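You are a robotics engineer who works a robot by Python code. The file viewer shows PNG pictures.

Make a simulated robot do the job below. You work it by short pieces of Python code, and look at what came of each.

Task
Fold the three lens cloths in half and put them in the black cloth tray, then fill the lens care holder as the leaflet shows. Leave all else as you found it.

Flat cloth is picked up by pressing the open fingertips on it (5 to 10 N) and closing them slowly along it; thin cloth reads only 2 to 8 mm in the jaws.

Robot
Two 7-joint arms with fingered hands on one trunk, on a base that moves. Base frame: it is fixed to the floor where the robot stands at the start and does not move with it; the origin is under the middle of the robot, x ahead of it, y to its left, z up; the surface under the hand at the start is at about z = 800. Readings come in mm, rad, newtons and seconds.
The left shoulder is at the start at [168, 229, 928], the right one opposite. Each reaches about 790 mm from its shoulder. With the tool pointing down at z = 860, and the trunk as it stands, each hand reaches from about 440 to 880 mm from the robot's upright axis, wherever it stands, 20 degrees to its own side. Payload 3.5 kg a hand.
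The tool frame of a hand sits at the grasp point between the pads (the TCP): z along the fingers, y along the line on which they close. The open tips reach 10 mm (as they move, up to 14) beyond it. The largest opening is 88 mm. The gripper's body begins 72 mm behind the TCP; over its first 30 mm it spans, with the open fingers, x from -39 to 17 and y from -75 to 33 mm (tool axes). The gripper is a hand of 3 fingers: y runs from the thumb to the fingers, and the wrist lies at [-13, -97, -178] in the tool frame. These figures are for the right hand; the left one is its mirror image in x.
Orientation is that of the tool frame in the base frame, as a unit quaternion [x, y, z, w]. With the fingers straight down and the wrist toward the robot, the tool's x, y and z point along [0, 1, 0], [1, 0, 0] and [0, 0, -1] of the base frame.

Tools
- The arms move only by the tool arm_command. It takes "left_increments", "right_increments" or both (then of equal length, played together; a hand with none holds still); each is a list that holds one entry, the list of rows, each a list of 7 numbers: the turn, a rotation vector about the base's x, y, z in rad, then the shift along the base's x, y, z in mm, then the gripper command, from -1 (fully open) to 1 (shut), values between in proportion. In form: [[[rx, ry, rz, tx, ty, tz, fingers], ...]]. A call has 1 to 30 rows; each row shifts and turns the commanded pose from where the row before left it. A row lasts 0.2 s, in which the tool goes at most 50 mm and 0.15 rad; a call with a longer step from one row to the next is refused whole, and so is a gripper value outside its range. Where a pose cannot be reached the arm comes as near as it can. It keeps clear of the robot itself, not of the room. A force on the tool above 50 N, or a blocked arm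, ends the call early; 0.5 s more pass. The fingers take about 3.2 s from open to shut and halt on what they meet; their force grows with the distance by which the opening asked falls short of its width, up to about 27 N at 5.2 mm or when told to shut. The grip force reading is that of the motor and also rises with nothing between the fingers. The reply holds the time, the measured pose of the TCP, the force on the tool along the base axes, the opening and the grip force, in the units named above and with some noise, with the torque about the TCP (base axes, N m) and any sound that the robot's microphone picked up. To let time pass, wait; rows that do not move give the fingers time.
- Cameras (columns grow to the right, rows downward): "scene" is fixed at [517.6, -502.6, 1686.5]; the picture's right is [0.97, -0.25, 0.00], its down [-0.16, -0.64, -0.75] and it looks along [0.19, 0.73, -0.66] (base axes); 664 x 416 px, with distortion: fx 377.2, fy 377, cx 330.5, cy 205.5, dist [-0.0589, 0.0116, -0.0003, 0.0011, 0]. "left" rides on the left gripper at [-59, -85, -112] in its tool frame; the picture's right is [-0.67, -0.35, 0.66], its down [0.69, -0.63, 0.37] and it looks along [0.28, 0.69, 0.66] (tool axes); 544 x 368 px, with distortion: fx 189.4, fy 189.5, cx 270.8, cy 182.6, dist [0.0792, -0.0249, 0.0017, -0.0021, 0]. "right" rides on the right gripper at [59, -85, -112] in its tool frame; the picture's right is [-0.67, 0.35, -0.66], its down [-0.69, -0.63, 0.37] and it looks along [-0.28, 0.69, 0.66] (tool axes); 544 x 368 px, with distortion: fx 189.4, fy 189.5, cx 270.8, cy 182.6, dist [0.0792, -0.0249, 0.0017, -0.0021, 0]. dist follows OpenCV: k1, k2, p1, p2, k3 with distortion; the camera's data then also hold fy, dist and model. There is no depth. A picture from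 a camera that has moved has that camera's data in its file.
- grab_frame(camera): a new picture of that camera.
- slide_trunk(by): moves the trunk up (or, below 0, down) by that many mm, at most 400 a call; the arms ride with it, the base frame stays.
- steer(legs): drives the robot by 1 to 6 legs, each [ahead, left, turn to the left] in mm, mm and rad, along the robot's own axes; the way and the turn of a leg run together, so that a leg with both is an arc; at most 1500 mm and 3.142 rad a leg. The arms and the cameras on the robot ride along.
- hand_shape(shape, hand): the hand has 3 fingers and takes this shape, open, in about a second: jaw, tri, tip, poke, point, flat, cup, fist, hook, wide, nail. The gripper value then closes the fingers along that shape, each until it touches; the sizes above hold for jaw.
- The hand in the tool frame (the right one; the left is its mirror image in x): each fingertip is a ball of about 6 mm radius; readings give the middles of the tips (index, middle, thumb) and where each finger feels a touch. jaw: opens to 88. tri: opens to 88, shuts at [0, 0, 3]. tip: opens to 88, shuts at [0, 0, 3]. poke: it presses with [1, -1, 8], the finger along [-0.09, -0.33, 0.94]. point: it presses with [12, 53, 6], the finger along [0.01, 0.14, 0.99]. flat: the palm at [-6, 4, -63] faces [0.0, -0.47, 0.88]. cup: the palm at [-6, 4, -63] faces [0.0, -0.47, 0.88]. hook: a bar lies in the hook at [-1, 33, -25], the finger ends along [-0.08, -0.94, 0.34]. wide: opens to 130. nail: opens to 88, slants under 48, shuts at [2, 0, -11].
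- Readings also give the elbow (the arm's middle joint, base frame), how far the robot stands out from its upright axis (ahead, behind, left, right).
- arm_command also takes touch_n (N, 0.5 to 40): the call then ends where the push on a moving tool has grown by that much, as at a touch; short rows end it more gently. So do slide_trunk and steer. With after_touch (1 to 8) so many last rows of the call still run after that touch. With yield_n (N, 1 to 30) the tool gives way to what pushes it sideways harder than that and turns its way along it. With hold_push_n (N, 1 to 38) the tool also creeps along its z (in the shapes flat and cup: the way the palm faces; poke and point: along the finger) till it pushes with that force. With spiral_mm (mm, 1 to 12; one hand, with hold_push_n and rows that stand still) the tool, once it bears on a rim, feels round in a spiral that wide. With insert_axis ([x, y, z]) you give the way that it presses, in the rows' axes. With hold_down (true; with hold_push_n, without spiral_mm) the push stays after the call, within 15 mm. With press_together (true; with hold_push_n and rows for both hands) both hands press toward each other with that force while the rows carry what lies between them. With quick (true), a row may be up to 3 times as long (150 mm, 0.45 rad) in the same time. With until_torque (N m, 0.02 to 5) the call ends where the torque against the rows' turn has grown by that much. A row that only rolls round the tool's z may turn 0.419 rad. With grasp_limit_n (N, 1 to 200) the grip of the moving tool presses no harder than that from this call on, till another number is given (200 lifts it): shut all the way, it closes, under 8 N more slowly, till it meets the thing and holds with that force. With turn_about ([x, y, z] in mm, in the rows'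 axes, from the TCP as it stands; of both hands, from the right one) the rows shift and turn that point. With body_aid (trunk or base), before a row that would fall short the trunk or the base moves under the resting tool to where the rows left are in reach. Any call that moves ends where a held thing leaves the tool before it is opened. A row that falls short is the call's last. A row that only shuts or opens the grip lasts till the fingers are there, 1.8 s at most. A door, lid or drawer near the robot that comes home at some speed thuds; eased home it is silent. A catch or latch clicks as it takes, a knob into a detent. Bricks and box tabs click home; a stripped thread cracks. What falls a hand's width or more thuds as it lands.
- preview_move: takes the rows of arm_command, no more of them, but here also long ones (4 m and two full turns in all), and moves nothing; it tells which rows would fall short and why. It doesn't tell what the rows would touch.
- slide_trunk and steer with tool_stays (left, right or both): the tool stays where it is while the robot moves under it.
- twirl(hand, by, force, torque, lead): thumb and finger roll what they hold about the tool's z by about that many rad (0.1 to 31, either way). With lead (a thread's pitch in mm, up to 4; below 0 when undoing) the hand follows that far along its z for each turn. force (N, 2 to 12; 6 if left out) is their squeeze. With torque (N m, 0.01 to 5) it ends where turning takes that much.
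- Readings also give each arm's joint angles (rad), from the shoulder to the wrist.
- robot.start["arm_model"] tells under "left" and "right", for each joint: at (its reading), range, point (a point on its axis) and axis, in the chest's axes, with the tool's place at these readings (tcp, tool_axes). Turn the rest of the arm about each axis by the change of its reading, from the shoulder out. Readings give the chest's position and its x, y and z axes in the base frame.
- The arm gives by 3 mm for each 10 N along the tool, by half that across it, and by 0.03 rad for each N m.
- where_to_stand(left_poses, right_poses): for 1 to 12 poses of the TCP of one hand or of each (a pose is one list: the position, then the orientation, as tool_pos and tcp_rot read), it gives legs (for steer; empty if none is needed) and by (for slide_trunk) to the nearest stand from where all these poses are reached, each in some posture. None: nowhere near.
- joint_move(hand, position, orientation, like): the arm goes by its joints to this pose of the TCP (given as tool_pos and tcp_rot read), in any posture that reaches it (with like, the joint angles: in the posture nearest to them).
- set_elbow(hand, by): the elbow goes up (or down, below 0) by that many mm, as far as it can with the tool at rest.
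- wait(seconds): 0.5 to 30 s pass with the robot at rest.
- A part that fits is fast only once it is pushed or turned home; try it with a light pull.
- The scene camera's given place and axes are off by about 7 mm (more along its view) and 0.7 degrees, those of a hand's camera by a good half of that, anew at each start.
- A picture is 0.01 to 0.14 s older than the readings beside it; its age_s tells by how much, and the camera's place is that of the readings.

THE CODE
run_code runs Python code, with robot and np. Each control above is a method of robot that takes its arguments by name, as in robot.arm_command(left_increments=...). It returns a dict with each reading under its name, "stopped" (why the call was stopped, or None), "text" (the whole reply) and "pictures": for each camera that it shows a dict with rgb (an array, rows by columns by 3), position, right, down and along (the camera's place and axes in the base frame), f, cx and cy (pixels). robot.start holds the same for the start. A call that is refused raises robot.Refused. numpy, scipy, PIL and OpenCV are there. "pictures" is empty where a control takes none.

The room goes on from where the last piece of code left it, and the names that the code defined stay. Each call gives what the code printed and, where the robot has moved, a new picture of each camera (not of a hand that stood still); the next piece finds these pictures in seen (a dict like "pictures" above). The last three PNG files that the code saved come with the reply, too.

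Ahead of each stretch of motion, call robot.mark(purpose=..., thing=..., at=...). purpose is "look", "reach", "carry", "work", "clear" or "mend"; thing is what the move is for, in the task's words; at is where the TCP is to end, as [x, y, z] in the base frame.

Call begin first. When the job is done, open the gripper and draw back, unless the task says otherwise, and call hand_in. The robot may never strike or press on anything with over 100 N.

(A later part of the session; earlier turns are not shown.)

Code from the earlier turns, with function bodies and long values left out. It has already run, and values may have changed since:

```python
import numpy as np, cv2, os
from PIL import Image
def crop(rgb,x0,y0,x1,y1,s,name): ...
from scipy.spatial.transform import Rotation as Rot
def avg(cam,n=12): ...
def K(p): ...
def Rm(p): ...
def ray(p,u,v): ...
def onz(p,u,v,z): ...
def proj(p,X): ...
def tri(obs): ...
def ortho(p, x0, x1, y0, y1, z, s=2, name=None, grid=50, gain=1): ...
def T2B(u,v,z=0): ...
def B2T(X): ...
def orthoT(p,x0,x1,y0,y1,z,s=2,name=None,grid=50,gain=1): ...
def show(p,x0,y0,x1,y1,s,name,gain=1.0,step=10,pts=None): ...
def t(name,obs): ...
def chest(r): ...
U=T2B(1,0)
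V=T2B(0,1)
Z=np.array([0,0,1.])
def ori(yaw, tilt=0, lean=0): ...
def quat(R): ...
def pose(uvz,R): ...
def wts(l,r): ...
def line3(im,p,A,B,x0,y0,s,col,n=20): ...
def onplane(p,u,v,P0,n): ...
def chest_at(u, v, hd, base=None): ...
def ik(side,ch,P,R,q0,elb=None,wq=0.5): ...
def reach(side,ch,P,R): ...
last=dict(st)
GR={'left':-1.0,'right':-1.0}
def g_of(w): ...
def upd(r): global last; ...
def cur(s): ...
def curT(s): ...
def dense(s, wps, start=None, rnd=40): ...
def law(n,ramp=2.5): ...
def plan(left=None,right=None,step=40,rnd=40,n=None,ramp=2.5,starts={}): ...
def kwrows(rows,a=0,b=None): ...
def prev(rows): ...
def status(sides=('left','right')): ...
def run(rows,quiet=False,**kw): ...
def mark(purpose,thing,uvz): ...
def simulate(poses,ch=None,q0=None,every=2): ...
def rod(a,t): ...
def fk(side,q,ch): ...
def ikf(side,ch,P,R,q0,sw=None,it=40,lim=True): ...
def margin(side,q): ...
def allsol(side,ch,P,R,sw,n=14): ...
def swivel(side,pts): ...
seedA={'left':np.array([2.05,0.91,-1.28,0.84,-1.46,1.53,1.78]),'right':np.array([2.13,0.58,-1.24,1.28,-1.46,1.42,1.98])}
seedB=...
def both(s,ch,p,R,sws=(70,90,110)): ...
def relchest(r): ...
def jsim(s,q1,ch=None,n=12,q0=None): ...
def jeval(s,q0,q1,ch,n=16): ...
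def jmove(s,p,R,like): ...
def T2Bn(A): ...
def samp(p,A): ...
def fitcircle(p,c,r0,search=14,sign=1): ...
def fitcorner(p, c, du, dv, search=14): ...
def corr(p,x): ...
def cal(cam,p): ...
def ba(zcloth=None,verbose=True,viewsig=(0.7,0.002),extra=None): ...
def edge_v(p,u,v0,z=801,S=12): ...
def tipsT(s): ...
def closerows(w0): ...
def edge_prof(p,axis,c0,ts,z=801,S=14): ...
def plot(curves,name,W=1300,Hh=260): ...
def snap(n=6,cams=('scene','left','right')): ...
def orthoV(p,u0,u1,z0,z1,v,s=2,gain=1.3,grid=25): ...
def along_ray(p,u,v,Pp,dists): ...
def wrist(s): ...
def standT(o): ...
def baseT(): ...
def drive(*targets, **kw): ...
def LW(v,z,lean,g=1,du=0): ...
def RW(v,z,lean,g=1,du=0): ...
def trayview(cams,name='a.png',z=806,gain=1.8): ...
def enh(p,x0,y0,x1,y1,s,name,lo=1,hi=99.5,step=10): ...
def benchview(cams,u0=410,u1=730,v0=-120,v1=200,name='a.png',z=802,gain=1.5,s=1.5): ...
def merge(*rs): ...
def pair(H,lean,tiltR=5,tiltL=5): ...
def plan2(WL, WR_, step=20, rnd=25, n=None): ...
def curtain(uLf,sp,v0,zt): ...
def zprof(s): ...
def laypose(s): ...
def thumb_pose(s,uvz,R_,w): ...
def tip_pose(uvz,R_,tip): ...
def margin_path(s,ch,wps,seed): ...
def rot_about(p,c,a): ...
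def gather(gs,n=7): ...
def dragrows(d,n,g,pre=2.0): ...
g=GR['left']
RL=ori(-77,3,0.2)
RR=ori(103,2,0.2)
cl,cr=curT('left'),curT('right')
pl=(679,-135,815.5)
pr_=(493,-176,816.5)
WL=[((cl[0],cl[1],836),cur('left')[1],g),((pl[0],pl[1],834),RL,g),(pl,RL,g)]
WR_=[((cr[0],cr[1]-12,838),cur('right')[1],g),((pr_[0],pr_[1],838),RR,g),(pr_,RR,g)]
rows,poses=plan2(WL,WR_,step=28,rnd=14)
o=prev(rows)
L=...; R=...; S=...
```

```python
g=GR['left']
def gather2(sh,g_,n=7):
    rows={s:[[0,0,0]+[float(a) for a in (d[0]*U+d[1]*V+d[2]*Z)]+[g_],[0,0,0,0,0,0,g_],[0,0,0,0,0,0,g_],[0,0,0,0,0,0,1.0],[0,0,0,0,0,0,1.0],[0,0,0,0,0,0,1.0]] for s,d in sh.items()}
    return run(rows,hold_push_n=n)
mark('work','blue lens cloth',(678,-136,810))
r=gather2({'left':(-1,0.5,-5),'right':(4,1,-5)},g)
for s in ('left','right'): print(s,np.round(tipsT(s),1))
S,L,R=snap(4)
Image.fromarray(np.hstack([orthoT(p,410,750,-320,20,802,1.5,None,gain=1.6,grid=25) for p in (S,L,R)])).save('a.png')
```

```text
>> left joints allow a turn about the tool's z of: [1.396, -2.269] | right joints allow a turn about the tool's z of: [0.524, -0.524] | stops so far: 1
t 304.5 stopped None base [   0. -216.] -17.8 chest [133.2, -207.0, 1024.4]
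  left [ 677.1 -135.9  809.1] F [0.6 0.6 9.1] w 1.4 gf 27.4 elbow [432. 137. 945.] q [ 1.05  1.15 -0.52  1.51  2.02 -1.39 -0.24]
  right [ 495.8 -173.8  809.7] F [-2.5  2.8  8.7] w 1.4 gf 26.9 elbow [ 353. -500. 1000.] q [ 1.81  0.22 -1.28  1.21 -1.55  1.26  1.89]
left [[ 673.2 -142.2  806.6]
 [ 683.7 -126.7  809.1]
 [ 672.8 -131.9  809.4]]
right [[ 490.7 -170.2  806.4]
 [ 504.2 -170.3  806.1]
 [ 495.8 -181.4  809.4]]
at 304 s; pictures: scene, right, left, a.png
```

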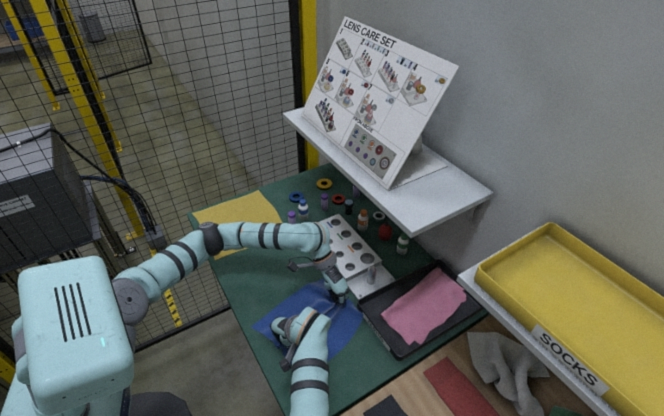

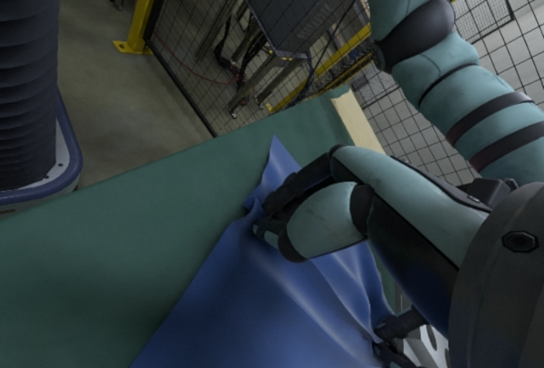

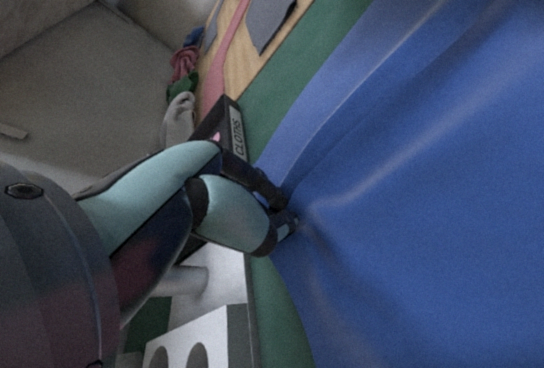

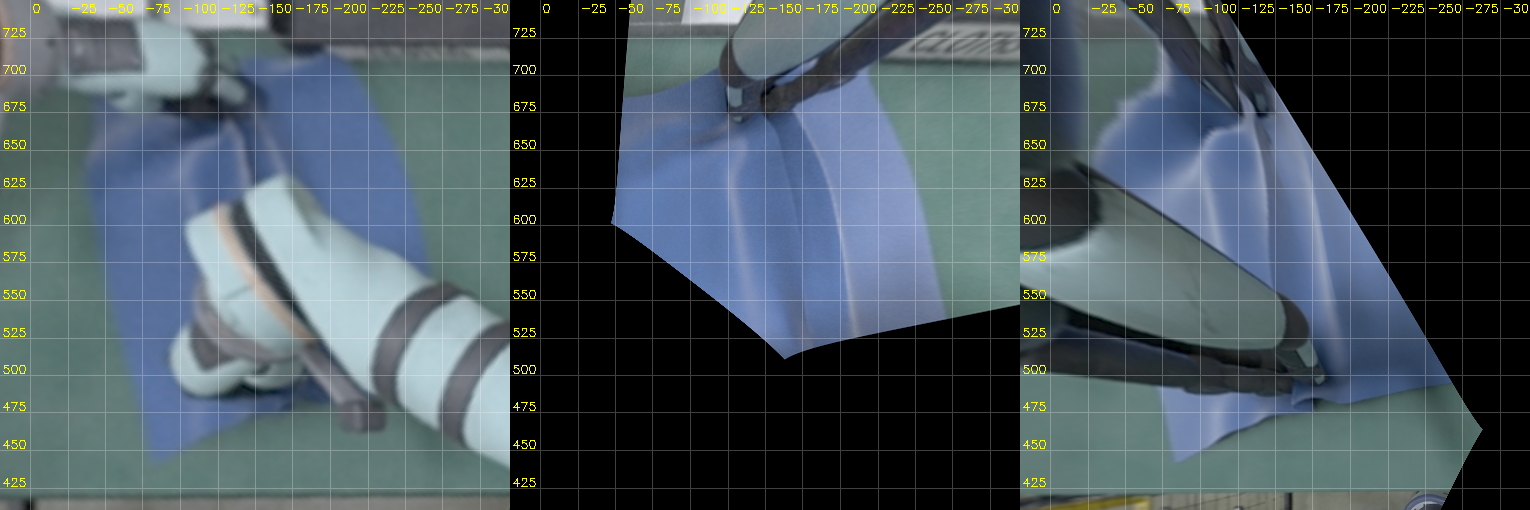

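```python
WL=[((679,-137,850),ori(-79,4,4),1.0),((685,-147,905),ori(-86,8,18),1.0),((691,-158,953),ori(-90,10,31),1.0)]
WR_=[((497,-172,850),ori(101,2,4),1.0),((503,-165,905),ori(94,3,18),1.0),((510,-158,953),ori(90,3,31),1.0)]
rows,poses=plan2(WL,WR_,step=16,rnd=20)
o=prev(rows); simulate(poses,every=4)
if 'every row' in o['text']:
    mark('work','blue lens cloth',WL[-1][0])
    r=run(rows)
    S,L,R=snap(4)
    show(S,230,200,430,400,4,'a.png',1.5)
    Image.fromarray(np.clip(np.hstack([L['rgb'],R['rgb']])*1.4,0,255).astype(np.uint8)).resize((1632,552)).save('b.png')
```

```text
preview: 12 rows every row is in reach
left fingertips at the last pose, as now bent (base frame): [[705.0, 49.0, 948.0], [714.0, 65.0, 945.0], [704.0, 60.0, 946.0]]
right fingertips at the last pose, as now bent (base frame): [[530.0, 5.0, 949.0], [544.0, 6.0, 947.0], [536.0, -6.0, 946.0]]
left 0 tcp [ 677. -136.  814.] err 0.0 elb [432. 135. 945.] wr [658. -37. 990.] [ 1.06  1.14 -0.52  1.49  2.03 -1.4  -0.26]
left 4 tcp [ 681. -140.  868.] err 0.0 elb [433. 138. 955.] wr [ 661.  -20. 1030.] [ 1.08  1.16 -0.42  1.48  2.16 -1.43 -0.36]
left 8 tcp [ 687. -151.  924.] err 0.0 elb [436. 130. 946.] wr [ 674.    7. 1050.] [ 1.07  1.1  -0.26  1.38  2.37 -1.48 -0.58]
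left 11 tcp [ 691. -158.  953.] err 0.0 elb [442. 119. 943.] wr [ 686.   17. 1056.] [ 1.1   1.06 -0.19  1.31  2.48 -1.52 -0.66]
right 0 tcp [ 496. -174.  814.] err 0.0 elb [ 351. -498. 1000.] wr [ 525. -269.  991.] [ 1.81  0.22 -1.27  1.18 -1.54  1.27  1.87]
right 4 tcp [ 499. -170.  868.] err 0.0 elb [ 350. -518. 1009.] wr [ 523. -290. 1030.] [ 1.8   0.29 -1.17  1.26 -1.49  1.23  1.96]
right 8 tcp [ 506. -162.  924.] err 0.0 elb [ 344. -542.  992.] wr [ 518. -321. 1050.] [ 1.72  0.34 -1.01  1.35 -1.44  1.09  2.06]
right 11 tcp [ 510. -158.  953.] err 0.0 elb [ 341. -547.  980.] wr [ 517. -333. 1056.] [ 1.68  0.35 -0.92  1.38 -1.4   1.02  2.08]
   >> left joints allow a turn about the tool's z of: [0.873, -2.793] | right joints allow a turn about the tool's z of: [0.349, -1.047] | stops so far: 1
t 307.4 stopped None base [   0. -216.] -17.8 chest [136.2, -206.5, 1024.1]
  left [ 692.7 -157.3  948.3] F [-0.7  1.1 -3.2] w 0.0 gf 27.0 elbow [440. 125. 945.] q [ 1.08  1.09 -0.2   1.35  2.49 -1.49 -0.66]
  right [ 512.  -159.6  950.1] F [-1.  -0.9 -1.8] w 0.0 gf 27.0 elbow [ 343. -552.  982.] q [ 1.68  0.36 -0.94  1.41 -1.4   1.    2.11]
at 308 s; pictures: scene, right, left, a.png, b.png
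```

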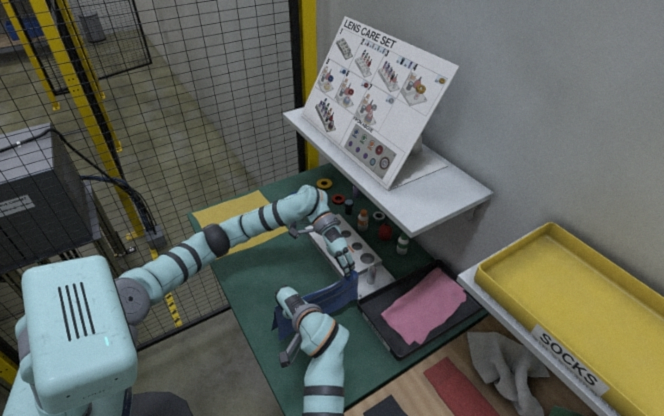

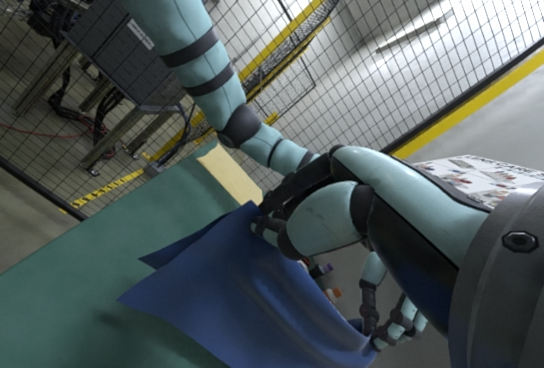

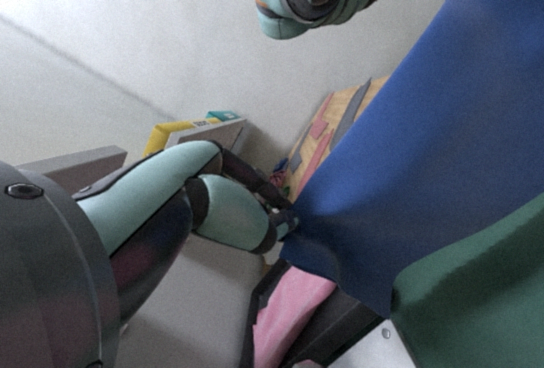

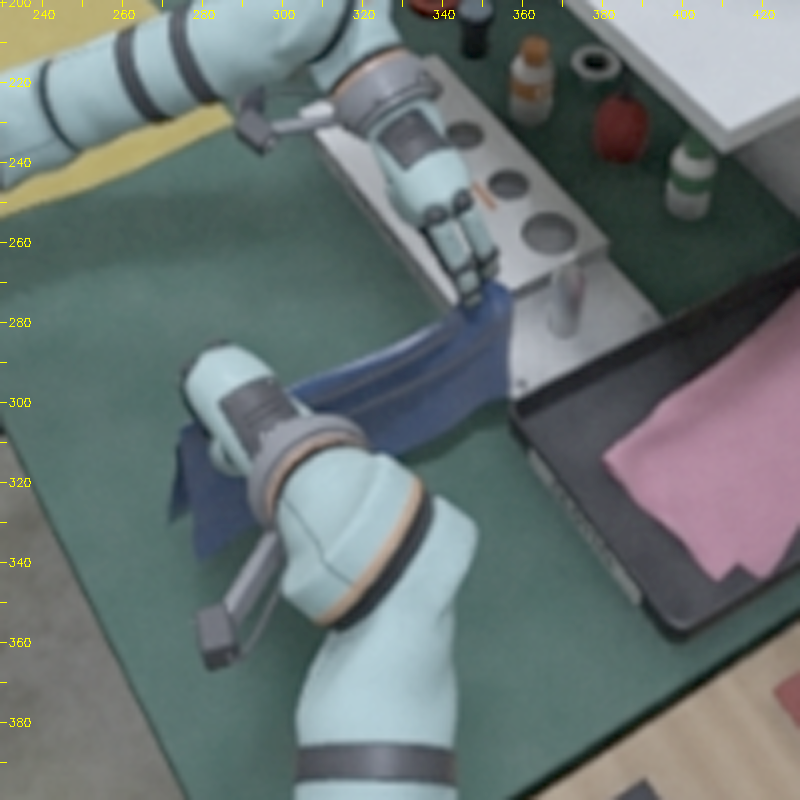

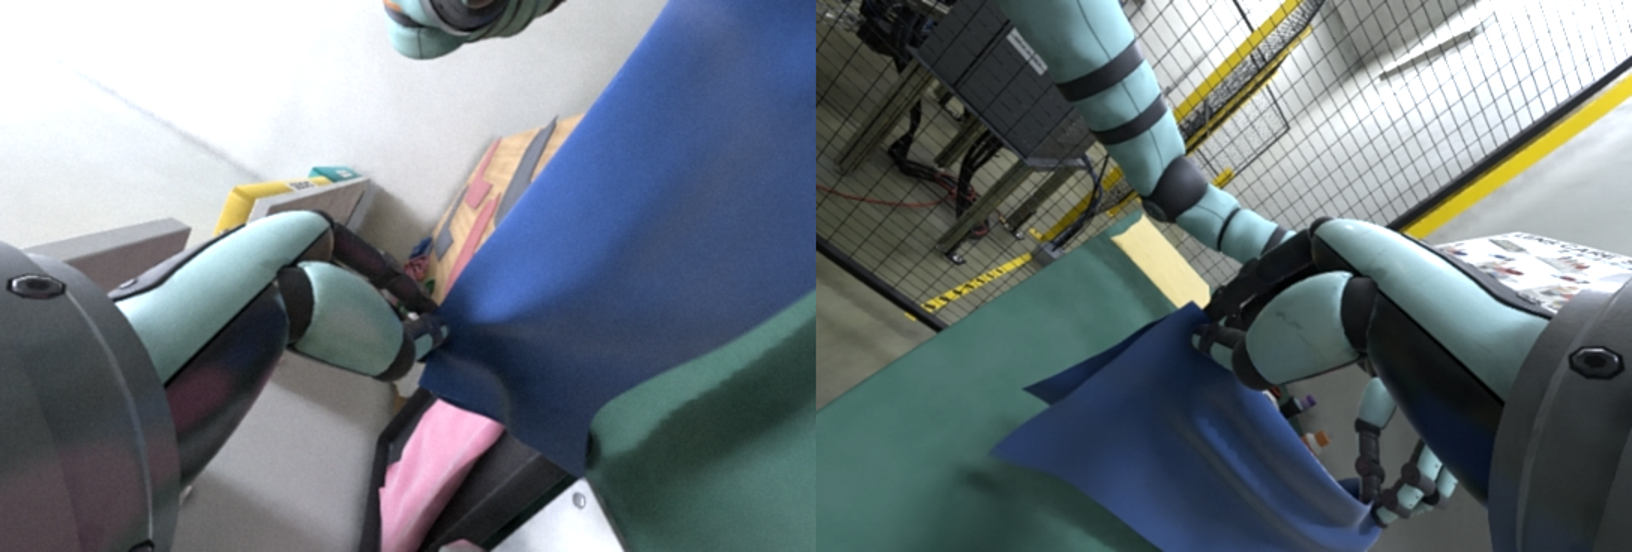

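```python
t('nearL',[(S,271.5,330.5),(R,138.5,259)]); t('nearR',[(S,278.5,339.5),(R,117,301)])
show(S,320,255,380,315,12,'a.png',1.6)
show(L,260,180,460,368,4,'b.png',2.0)
```

```text
nearL [ 480. -137.  829.] [array([-0.2,  0.1]), array([0.7, 0.4])]
nearR [ 491. -153.  800.] [array([ 0.7, -0.1]), array([-1.1, -1.8])]
at 308 s; pictures: a.png, b.png
```

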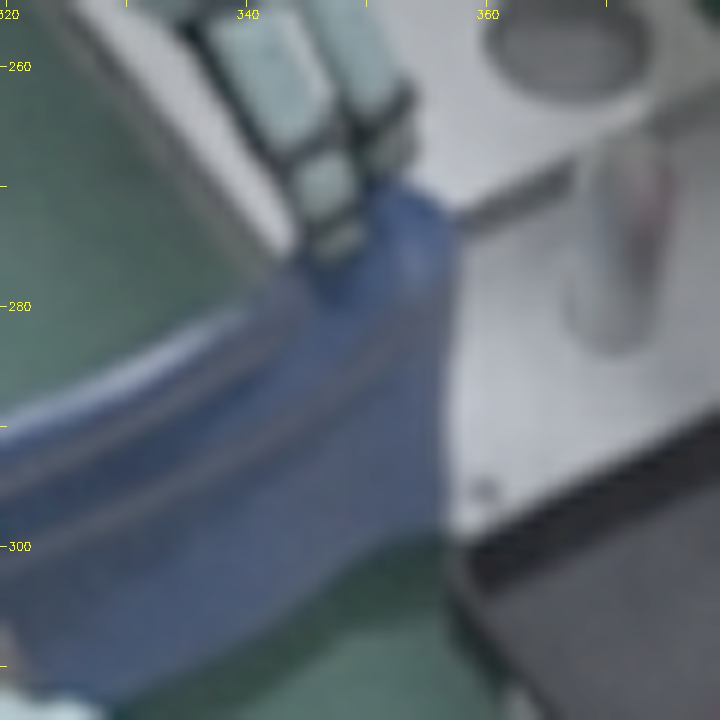

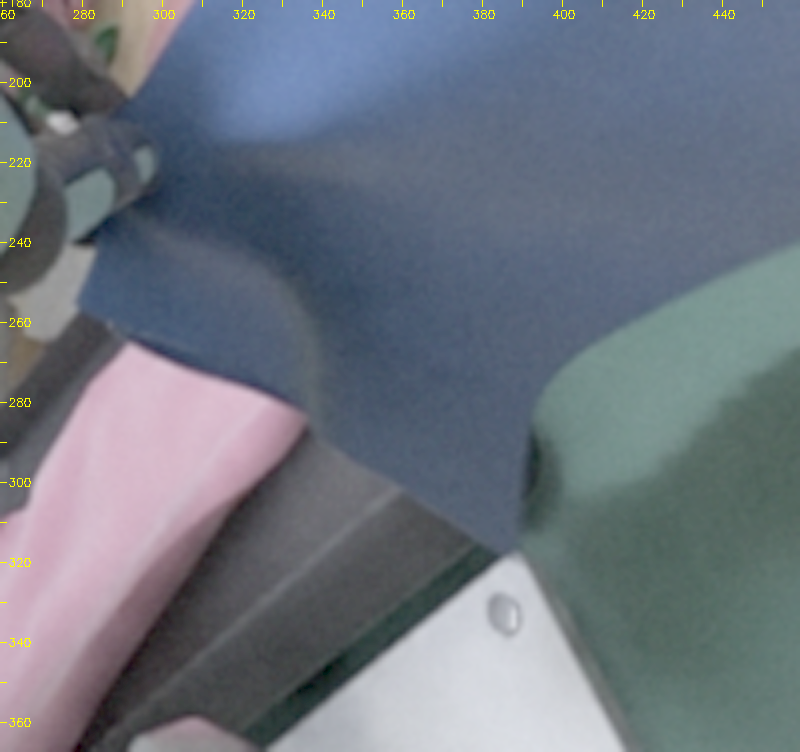

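```python
o_,d_=ray(R,117,301) if isinstance(ray(R,117,301),tuple) else (R['position'],ray(R,117,301))
for uu in (478,482,486):
    o2,d2=B2T(o_),B2T(d_); print(np.round(o2+d2*(uu-o2[0])/d2[0]))
mark('carry','blue lens cloth',(954,-157,948))
drive((261,-215))
S,L,R=snap(4)
show(S,300,180,500,380,4,'a.png',1.5)
```

```text
[ 478. -201.  871.]
[ 482. -188.  852.]
[ 486. -176.  833.]
legs [[247.79  80.63   0.  ]] took 3.5 ['stops so far: 1']
t 310.9 stopped None base [ 262. -213.] -17.3 chest [384.1, -125.5, 1024.2]
  left [ 952.6 -149.6  948.5] F [-0.8  2.7 -1.4] w 0.0 gf 27.0 elbow [699. 131. 945.] q [ 1.08  1.09 -0.2   1.35  2.49 -1.49 -0.66]
  right [ 772.  -153.1  950. ] F [-0.4 -0.2 -1.6] w 0.0 gf 27.2 elbow [ 606. -547.  982.] q [ 1.68  0.36 -0.94  1.41 -1.4   1.    2.11]
at 311 s; pictures: scene, right, left, a.png
```

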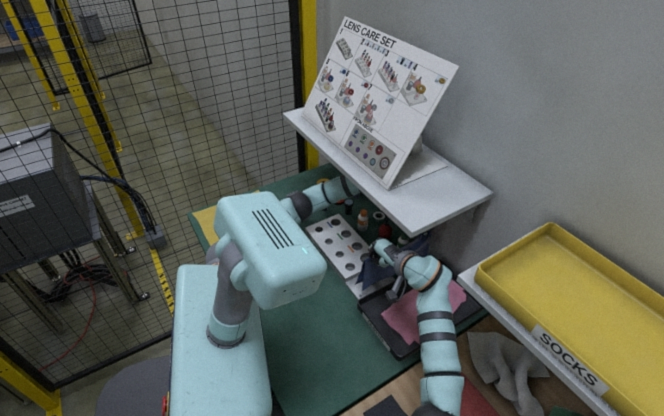

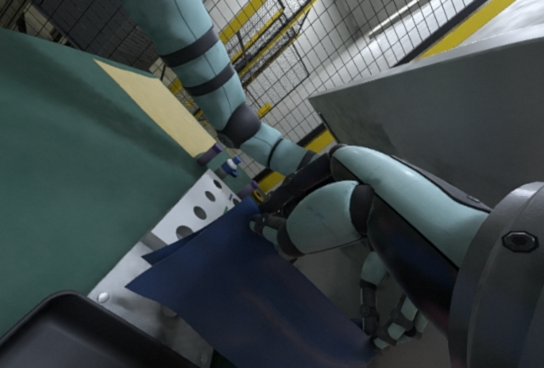

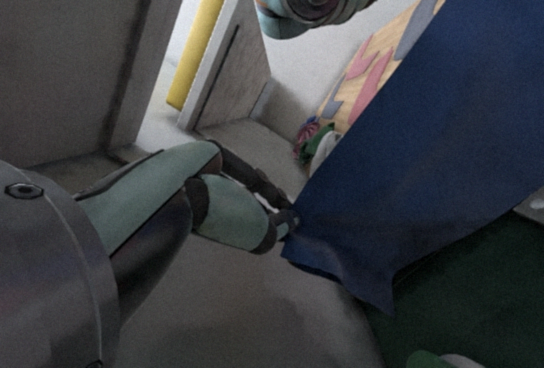

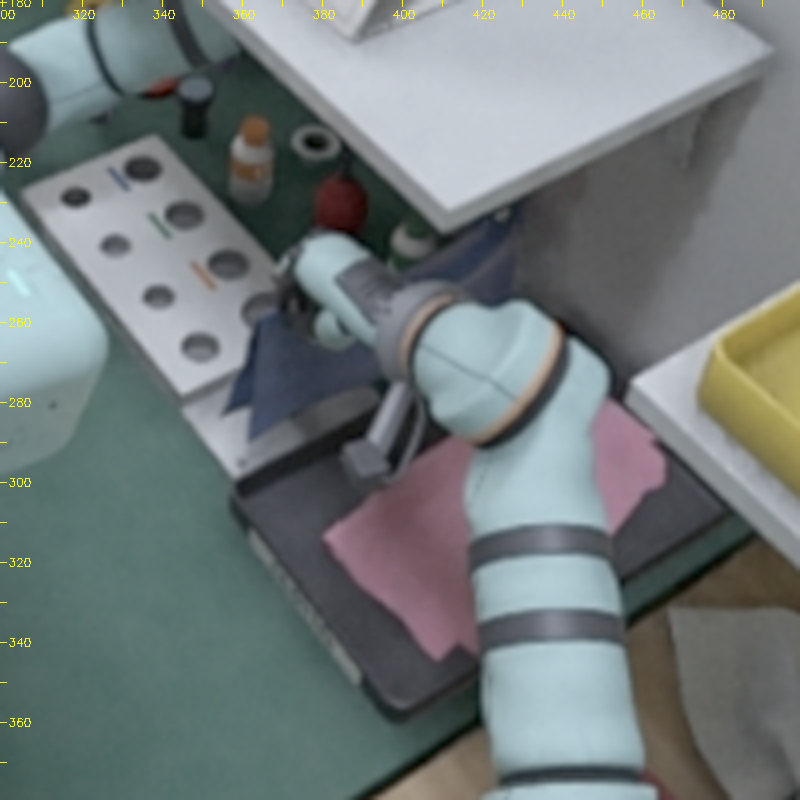

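```python
def layplan(T,uL=953,uR=772,step=16):
    WL=[((uL,v,z),ori(-90,10,ll),1.0) for v,z,ll,lr in T]; WR_=[((uR,v,z),ori(90,3,lr),1.0) for v,z,ll,lr in T]
    return plan2(WL,WR_,step=step,rnd=12)
T=[(-141,940,29,30),(-141,910,21,25),(-176,910,20,25),(-206,899,14,25),(-236,875,3,25),(-261,853,-5,25),(-277,840,-9,25),(-298,832,-10,25)]
rows,poses=layplan(T)
o=prev(rows); simulate(poses,every=2)
```

```text
preview: 17 rows every row is in reach
left fingertips at the last pose, as now bent (base frame): [[996.0, -7.0, 827.0], [1003.0, 9.0, 835.0], [994.0, 2.0, 832.0]]
right fingertips at the last pose, as now bent (base frame): [[819.0, -51.0, 831.0], [835.0, -53.0, 828.0], [823.0, -61.0, 828.0]]
left 0 tcp [ 953. -147.  946.] err 0.0 elb [701. 129. 943.] wr [ 946.   26. 1051.] [ 1.09  1.08 -0.21  1.32  2.49 -1.51 -0.67]
left 2 tcp [ 953. -141.  925.] err 0.0 elb [699. 132. 945.] wr [ 945.   22. 1046.] [ 1.08  1.09 -0.25  1.33  2.44 -1.52 -0.66]
left 4 tcp [ 953. -156.  910.] err 0.0 elb [704. 124. 945.] wr [ 942.   -3. 1043.] [ 1.11  1.08 -0.31  1.36  2.34 -1.5  -0.61]
left 6 tcp [ 953. -186.  906.] err 0.0 elb [714. 107. 947.] wr [ 941.  -39. 1046.] [ 1.17  1.03 -0.37  1.37  2.25 -1.47 -0.55]
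left 8 tcp [ 953. -213.  894.] err 0.0 elb [726.  86. 953.] wr [ 939.  -82. 1048.] [ 1.26  0.99 -0.47  1.38  2.13 -1.47 -0.44]
left 10 tcp [ 953. -236.  875.] err 0.0 elb [737.  59. 961.] wr [ 936. -130. 1047.] [ 1.35  0.93 -0.59  1.35  2.01 -1.52 -0.32]
left 12 tcp [ 953. -259.  855.] err 0.0 elb [745.  29. 966.] wr [ 933. -176. 1039.] [ 1.42  0.85 -0.69  1.3   1.91 -1.56 -0.23]
left 14 tcp [ 953. -283.  838.] err 0.0 elb [750.  -3. 967.] wr [ 932. -217. 1028.] [ 1.48  0.76 -0.77  1.22  1.84 -1.58 -0.18]
left 16 tcp [ 953. -298.  832.] err 0.0 elb [751. -18. 967.] wr [ 932. -233. 1023.] [ 1.5   0.71 -0.79  1.18  1.82 -1.58 -0.18]
right 0 tcp [ 772. -149.  947.] err 0.0 elb [ 607. -541.  980.] wr [ 780. -323. 1051.] [ 1.68  0.35 -0.94  1.38 -1.4   1.01  2.09]
right 2 tcp [ 772. -141.  925.] err 0.0 elb [ 609. -533.  979.] wr [ 779. -309. 1038.] [ 1.69  0.32 -0.99  1.36 -1.44  0.99  2.11]
right 4 tcp [ 772. -156.  910.] err 0.0 elb [ 606. -543.  978.] wr [ 778. -319. 1031.] [ 1.68  0.36 -1.02  1.39 -1.45  1.01  2.11]
right 6 tcp [ 772. -186.  906.] err 0.0 elb [ 599. -567.  974.] wr [ 778. -349. 1027.] [ 1.64  0.43 -1.    1.44 -1.43  1.04  2.07]
right 8 tcp [ 772. -213.  894.] err 0.0 elb [ 590. -587.  964.] wr [ 778. -376. 1014.] [ 1.59  0.49 -0.99  1.47 -1.42  1.06  2.01]
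right 10 tcp [ 772. -236.  875.] err 0.0 elb [ 580. -602.  953.] wr [ 778. -399.  995.] [ 1.54  0.53 -0.99  1.49 -1.4   1.07  1.95]
right 12 tcp [ 772. -259.  855.] err 0.0 elb [ 569. -616.  941.] wr [ 778. -422.  976.] [ 1.48  0.57 -0.99  1.5  -1.39  1.09  1.87]
right 14 tcp [ 772. -283.  838.] err 0.0 elb [ 558. -629.  933.] wr [ 778. -446.  958.] [ 1.44  0.61 -0.98  1.49 -1.37  1.11  1.79]
right 16 tcp [ 772. -298.  832.] err 0.0 elb [ 552. -637.  930.] wr [ 778. -461.  953.] [ 1.41  0.64 -0.97  1.49 -1.36  1.13  1.75]
at 311 s; pictures: scene
```

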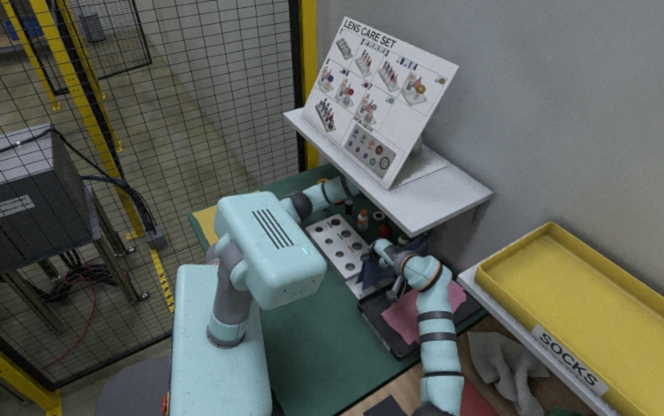

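```python
mark('carry','blue lens cloth',(953,-298,832))
r=run(rows)
S,L,R=snap(5)
trayview([S,L,R],'a.png',z=814)
Image.fromarray(np.clip(np.hstack([L['rgb'],R['rgb']])*1.7,0,255).astype(np.uint8)).resize((1632,552)).save('b.png')
```

```text
>> left joints allow a turn about the tool's z of: [0.698, -2.443] | right joints allow a turn about the tool's z of: [0.698, -6.283] | stops so far: 1
t 315.8 stopped None base [ 262. -213.] -17.3 chest [384.6, -126.8, 1024.1]
  left [ 952.8 -298.   831.5] F [ 0.9  1.3 -1. ] w 0.0 gf 26.7 elbow [750. -12. 970.] q [ 1.5   0.74 -0.8   1.22  1.83 -1.57 -0.16]
  right [ 772.  -298.   831.6] F [-0.1  0.3 -0.4] w 0.0 gf 27.0 elbow [ 552. -640.  933.] q [ 1.42  0.65 -0.98  1.52 -1.35  1.12  1.76]
at 317 s; pictures: scene, right, left, a.png, b.png
```

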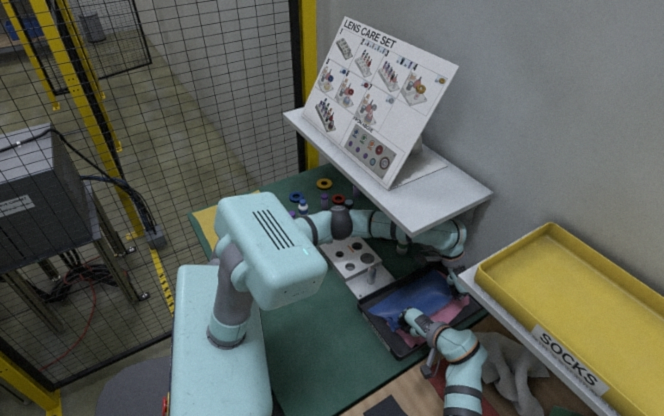

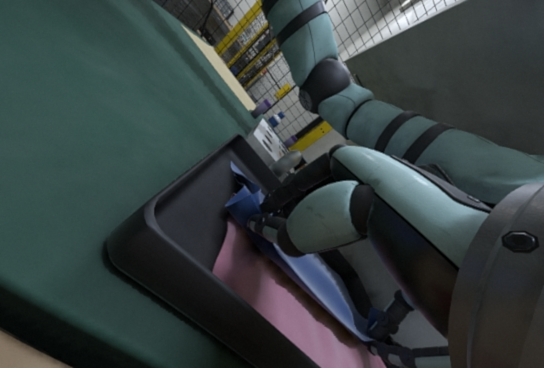

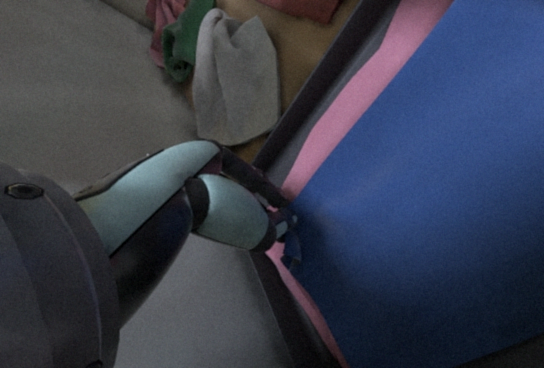

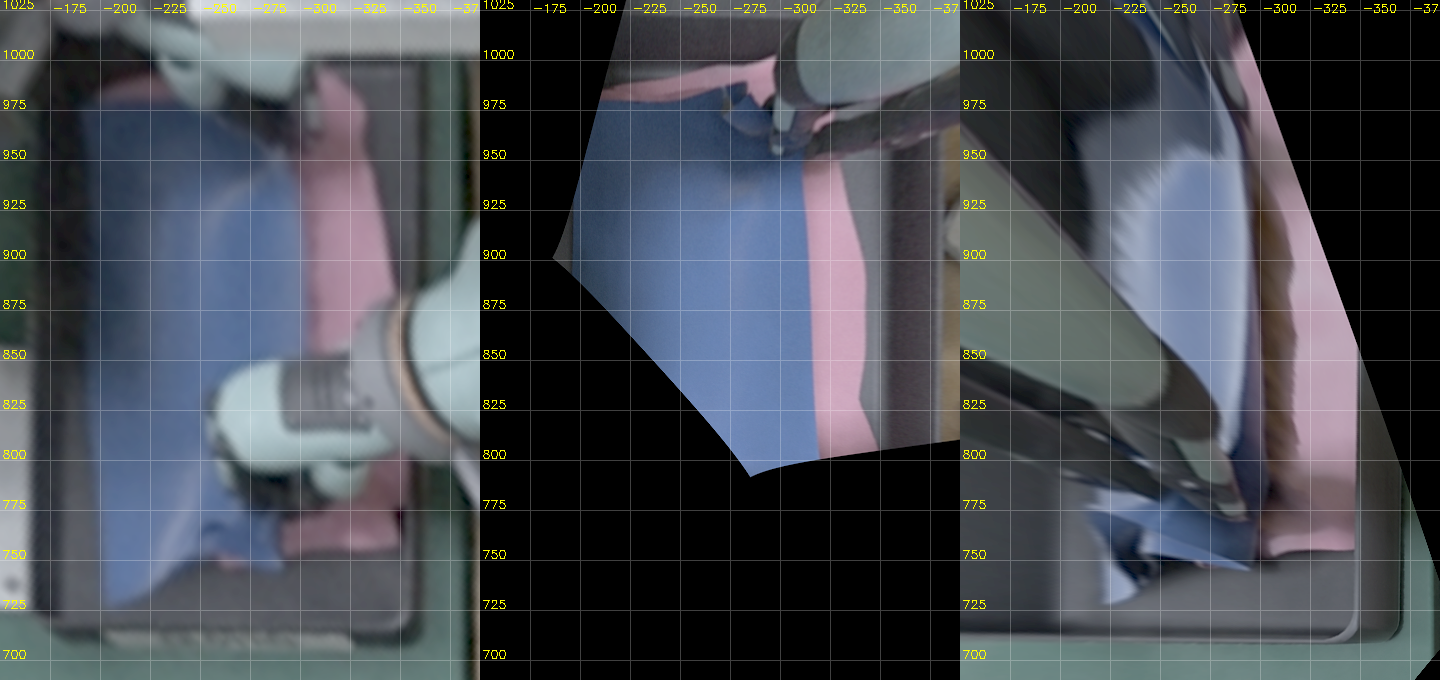

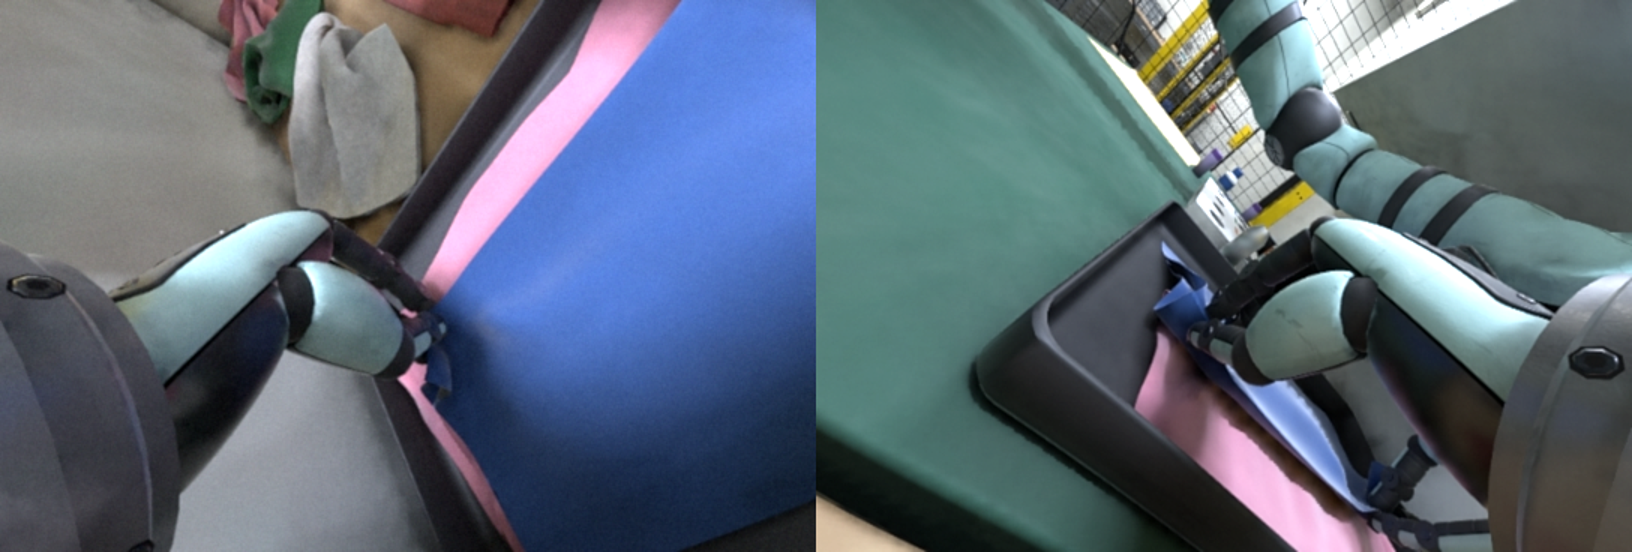

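```python
R=cal('right',avg('right',12)[0]); L=cal('left',avg('left',12)[0]); S=cal('scene',avg('scene',12)[0])
show(R,205,150,295,240,10,'a.png',2.2)
show(S,355,255,475,350,8,'b.png',1.8)
show(L,250,200,420,368,5,'c.png',2.4)
```

```text
at 318 s; pictures: a.png, b.png, c.png
```

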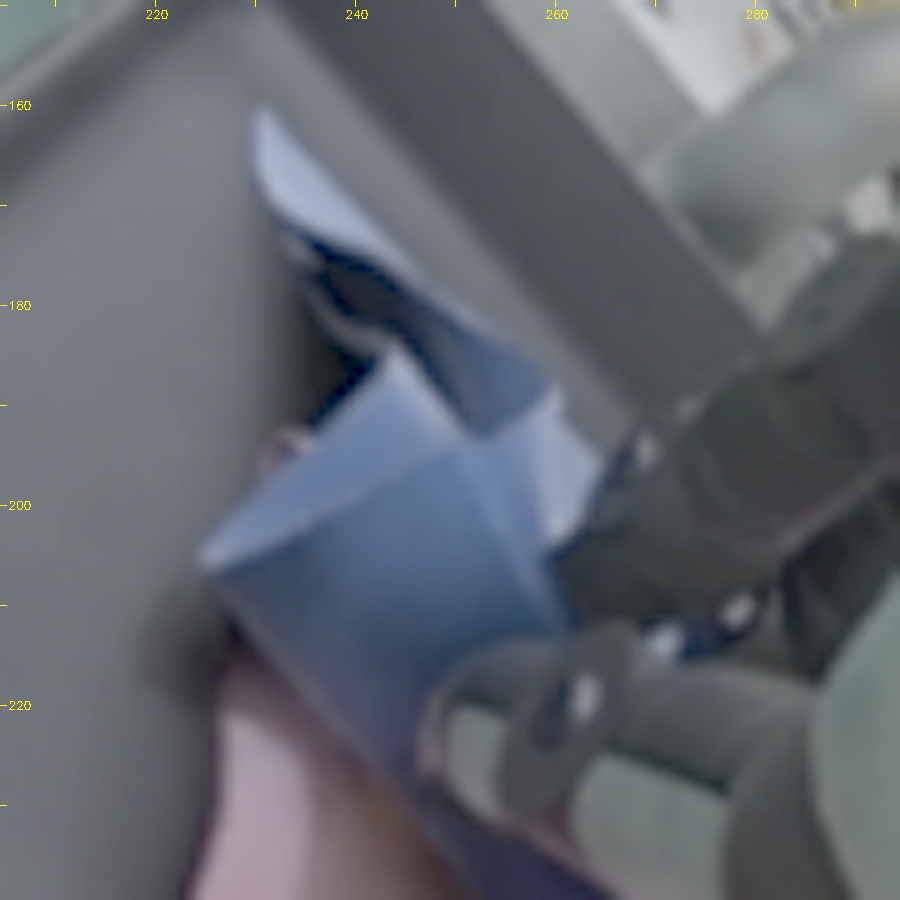

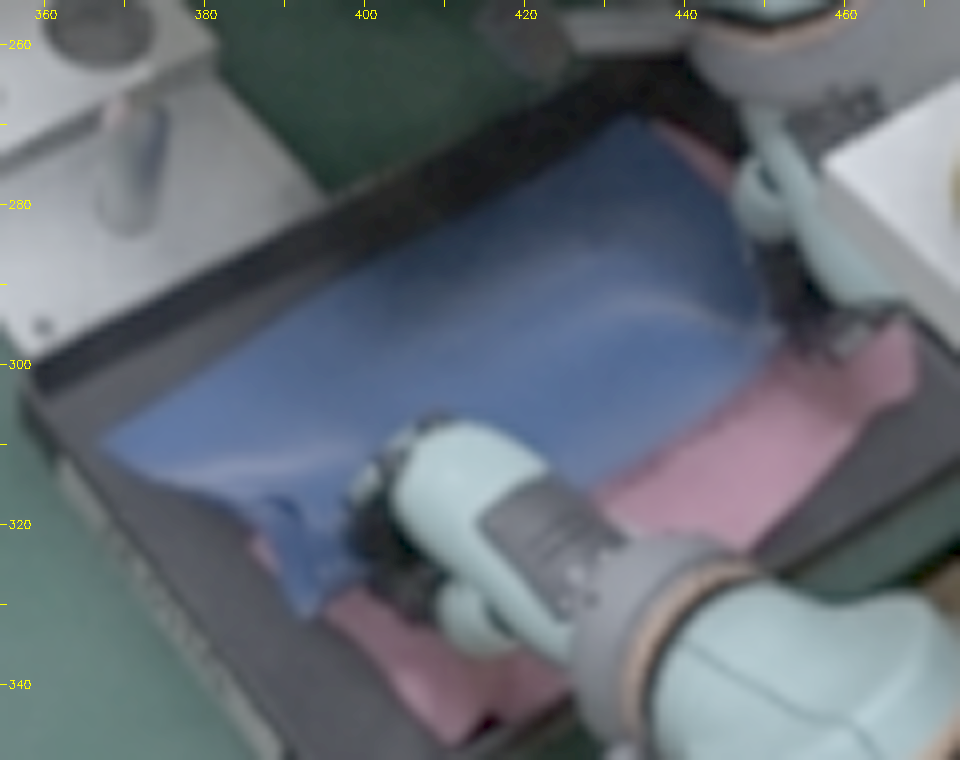

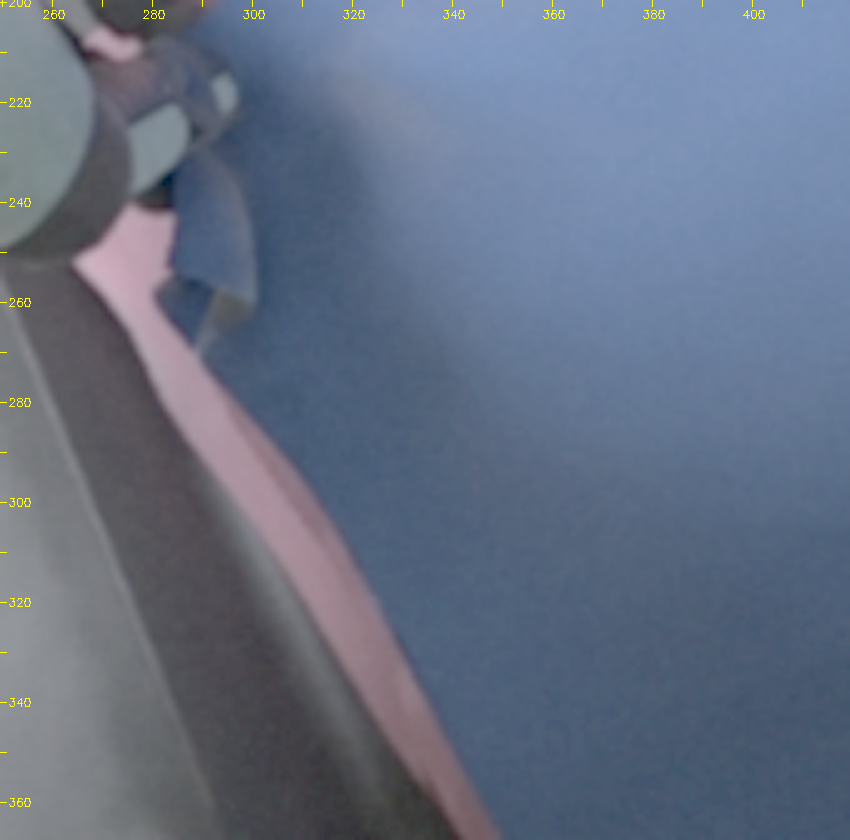

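```python
print(np.round(onz(R,230,160,806)),np.round(onz(R,233,173,805)))
print(seedA,seedB)
print([ (j['range']) for j in robot.start['arm_model']['left']['joints']] if 'joints' in robot.start['arm_model']['left'] else robot.start['arm_model']['left'])
```

```text
[757.  23. 806.] [773.  10. 805.]
{'left': array([ 2.05,  0.91, -1.28,  0.84, -1.46,  1.53,  1.78]), 'right': array([ 2.13,  0.58, -1.24,  1.28, -1.46,  1.42,  1.98])} {'left': array([ 1.91,  0.84, -0.88,  0.83,  2.32, -1.71, -0.33]), 'right': array([ 1.95,  0.48, -0.91,  1.28,  2.31, -1.68, -0.16])}
{'at': [2.87054, 0.39078, 1.19381, 2.02231, -0.96569, -2.49652, -0.94859], 'range': [[-1.15192, 2.96706], [-0.40143, 2.56563], [-2.56563, 2.56563], [0.03491, 2.51327], [-2.86234, 2.86234], [-2.86234, 2.86234], [-3.00197, 3.00197]], 'point': [[35.0, 172.5, -0.3], [40.2, 228.3, 37.1], [63.8, 210.4, 122.4], [108.1, 194.2, 329.9], [68.5, 280.4, 344.2], [-20.0, 451.0, 314.5], [29.9, 451.0, 291.5]], 'axis': [[0.0018, -0.9552, -0.296], [-0.9647, -0.0795, 0.2509], [-0.262, 0.1973, -0.9447], [-0.8875, -0.4337, 0.1555], [0.4553, -0.8772, 0.1523], [-0.1593, -0.5057, 0.8479], [-0.9081, -0.0008, 0.4187]], 'slides': [False, False, False, False, False, False, False], 'tcp': [149.5, 438.5, 203.7], 'tool_axes': [[-0.0004, 1.0, 0.001], [0.8809, -0.0001, 0.4732], [0.4732, 0.0011, -0.8809]]}
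at 318 s; pictures: none, as the robot has not moved
```

```python
x,y,h=last['robot x, y, heading']; c,Cc=chest(last); Rb=Rot.from_rotvec(Z*-h).as_matrix()
base1=(Rb@(c-np.array([x,y,0])),Rb@Cc); print(base1[0])
qL0=np.array([1.26,0.91,-0.66,1.39,2.01,-1.48,-0.3]); qR0=np.array([1.59,0.4,-1.09,1.58,-1.95,1.32,2.3])
print(swivel('left',fk('left',qL0,chest(last))[0]),swivel('right',fk('right',qR0,chest(last))[0]))
for dz in (0,100):
  for (bu,bv,hd) in [(0,60,0),(60,60,0),(60,0,10),(100,0,20),(100,-50,30),(60,100,0),(60,100,-10)]:
    ch=chest_at(bu,bv,hd,(base1[0]+np.array([0,0,dz]),base1[1]))
    out=[]
    for sw in (70,90,110,130,150):
        q,e,pts=ikf('left',ch,T2B(663,311,810),ori(-90,3,0.2),qL0,sw,it=80,lim=False)
        out.append('sw%d%s m%.2f elb%s'%(sw,'!' if e>1 else '',margin('left',q),np.round(B2T(pts[3])).astype(int)))
    print(dz,(bu,bv,hd),' | '.join(out)); print('     q',np.round(q,2))
    q,e,pts=ik('right',ch,T2B(460,311,810),ori(90,2,0.2),qR0); print('     right',round(e,1),np.round(q,2),np.round(B2T(pts[3])))
```

```text
[  71.4   -1.6 1024.1]
66.30845860350509 73.39511886684129
Traceback (most recent call last):
  File "code161", line 10, in <module>
    q,e,pts=ikf('left',ch,T2B(663,311,810),ori(-90,3,0.2),qL0,sw,it=80,lim=False)
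            ~~~^^^^^^^^^^^^^^^^^^^^^^^^^^^^^^^^^^^^^^^^^^^^^^^^^^^^^^^^^^^^^^^^^^
  File "code12", line 20, in ikf
    e=np.r_[P-tcp,200*rv(R@TR.T)]
                      ~~^^^^^^^^
TypeError: 'list' object is not callable
at 318 s; pictures: none, as the robot has not moved
```

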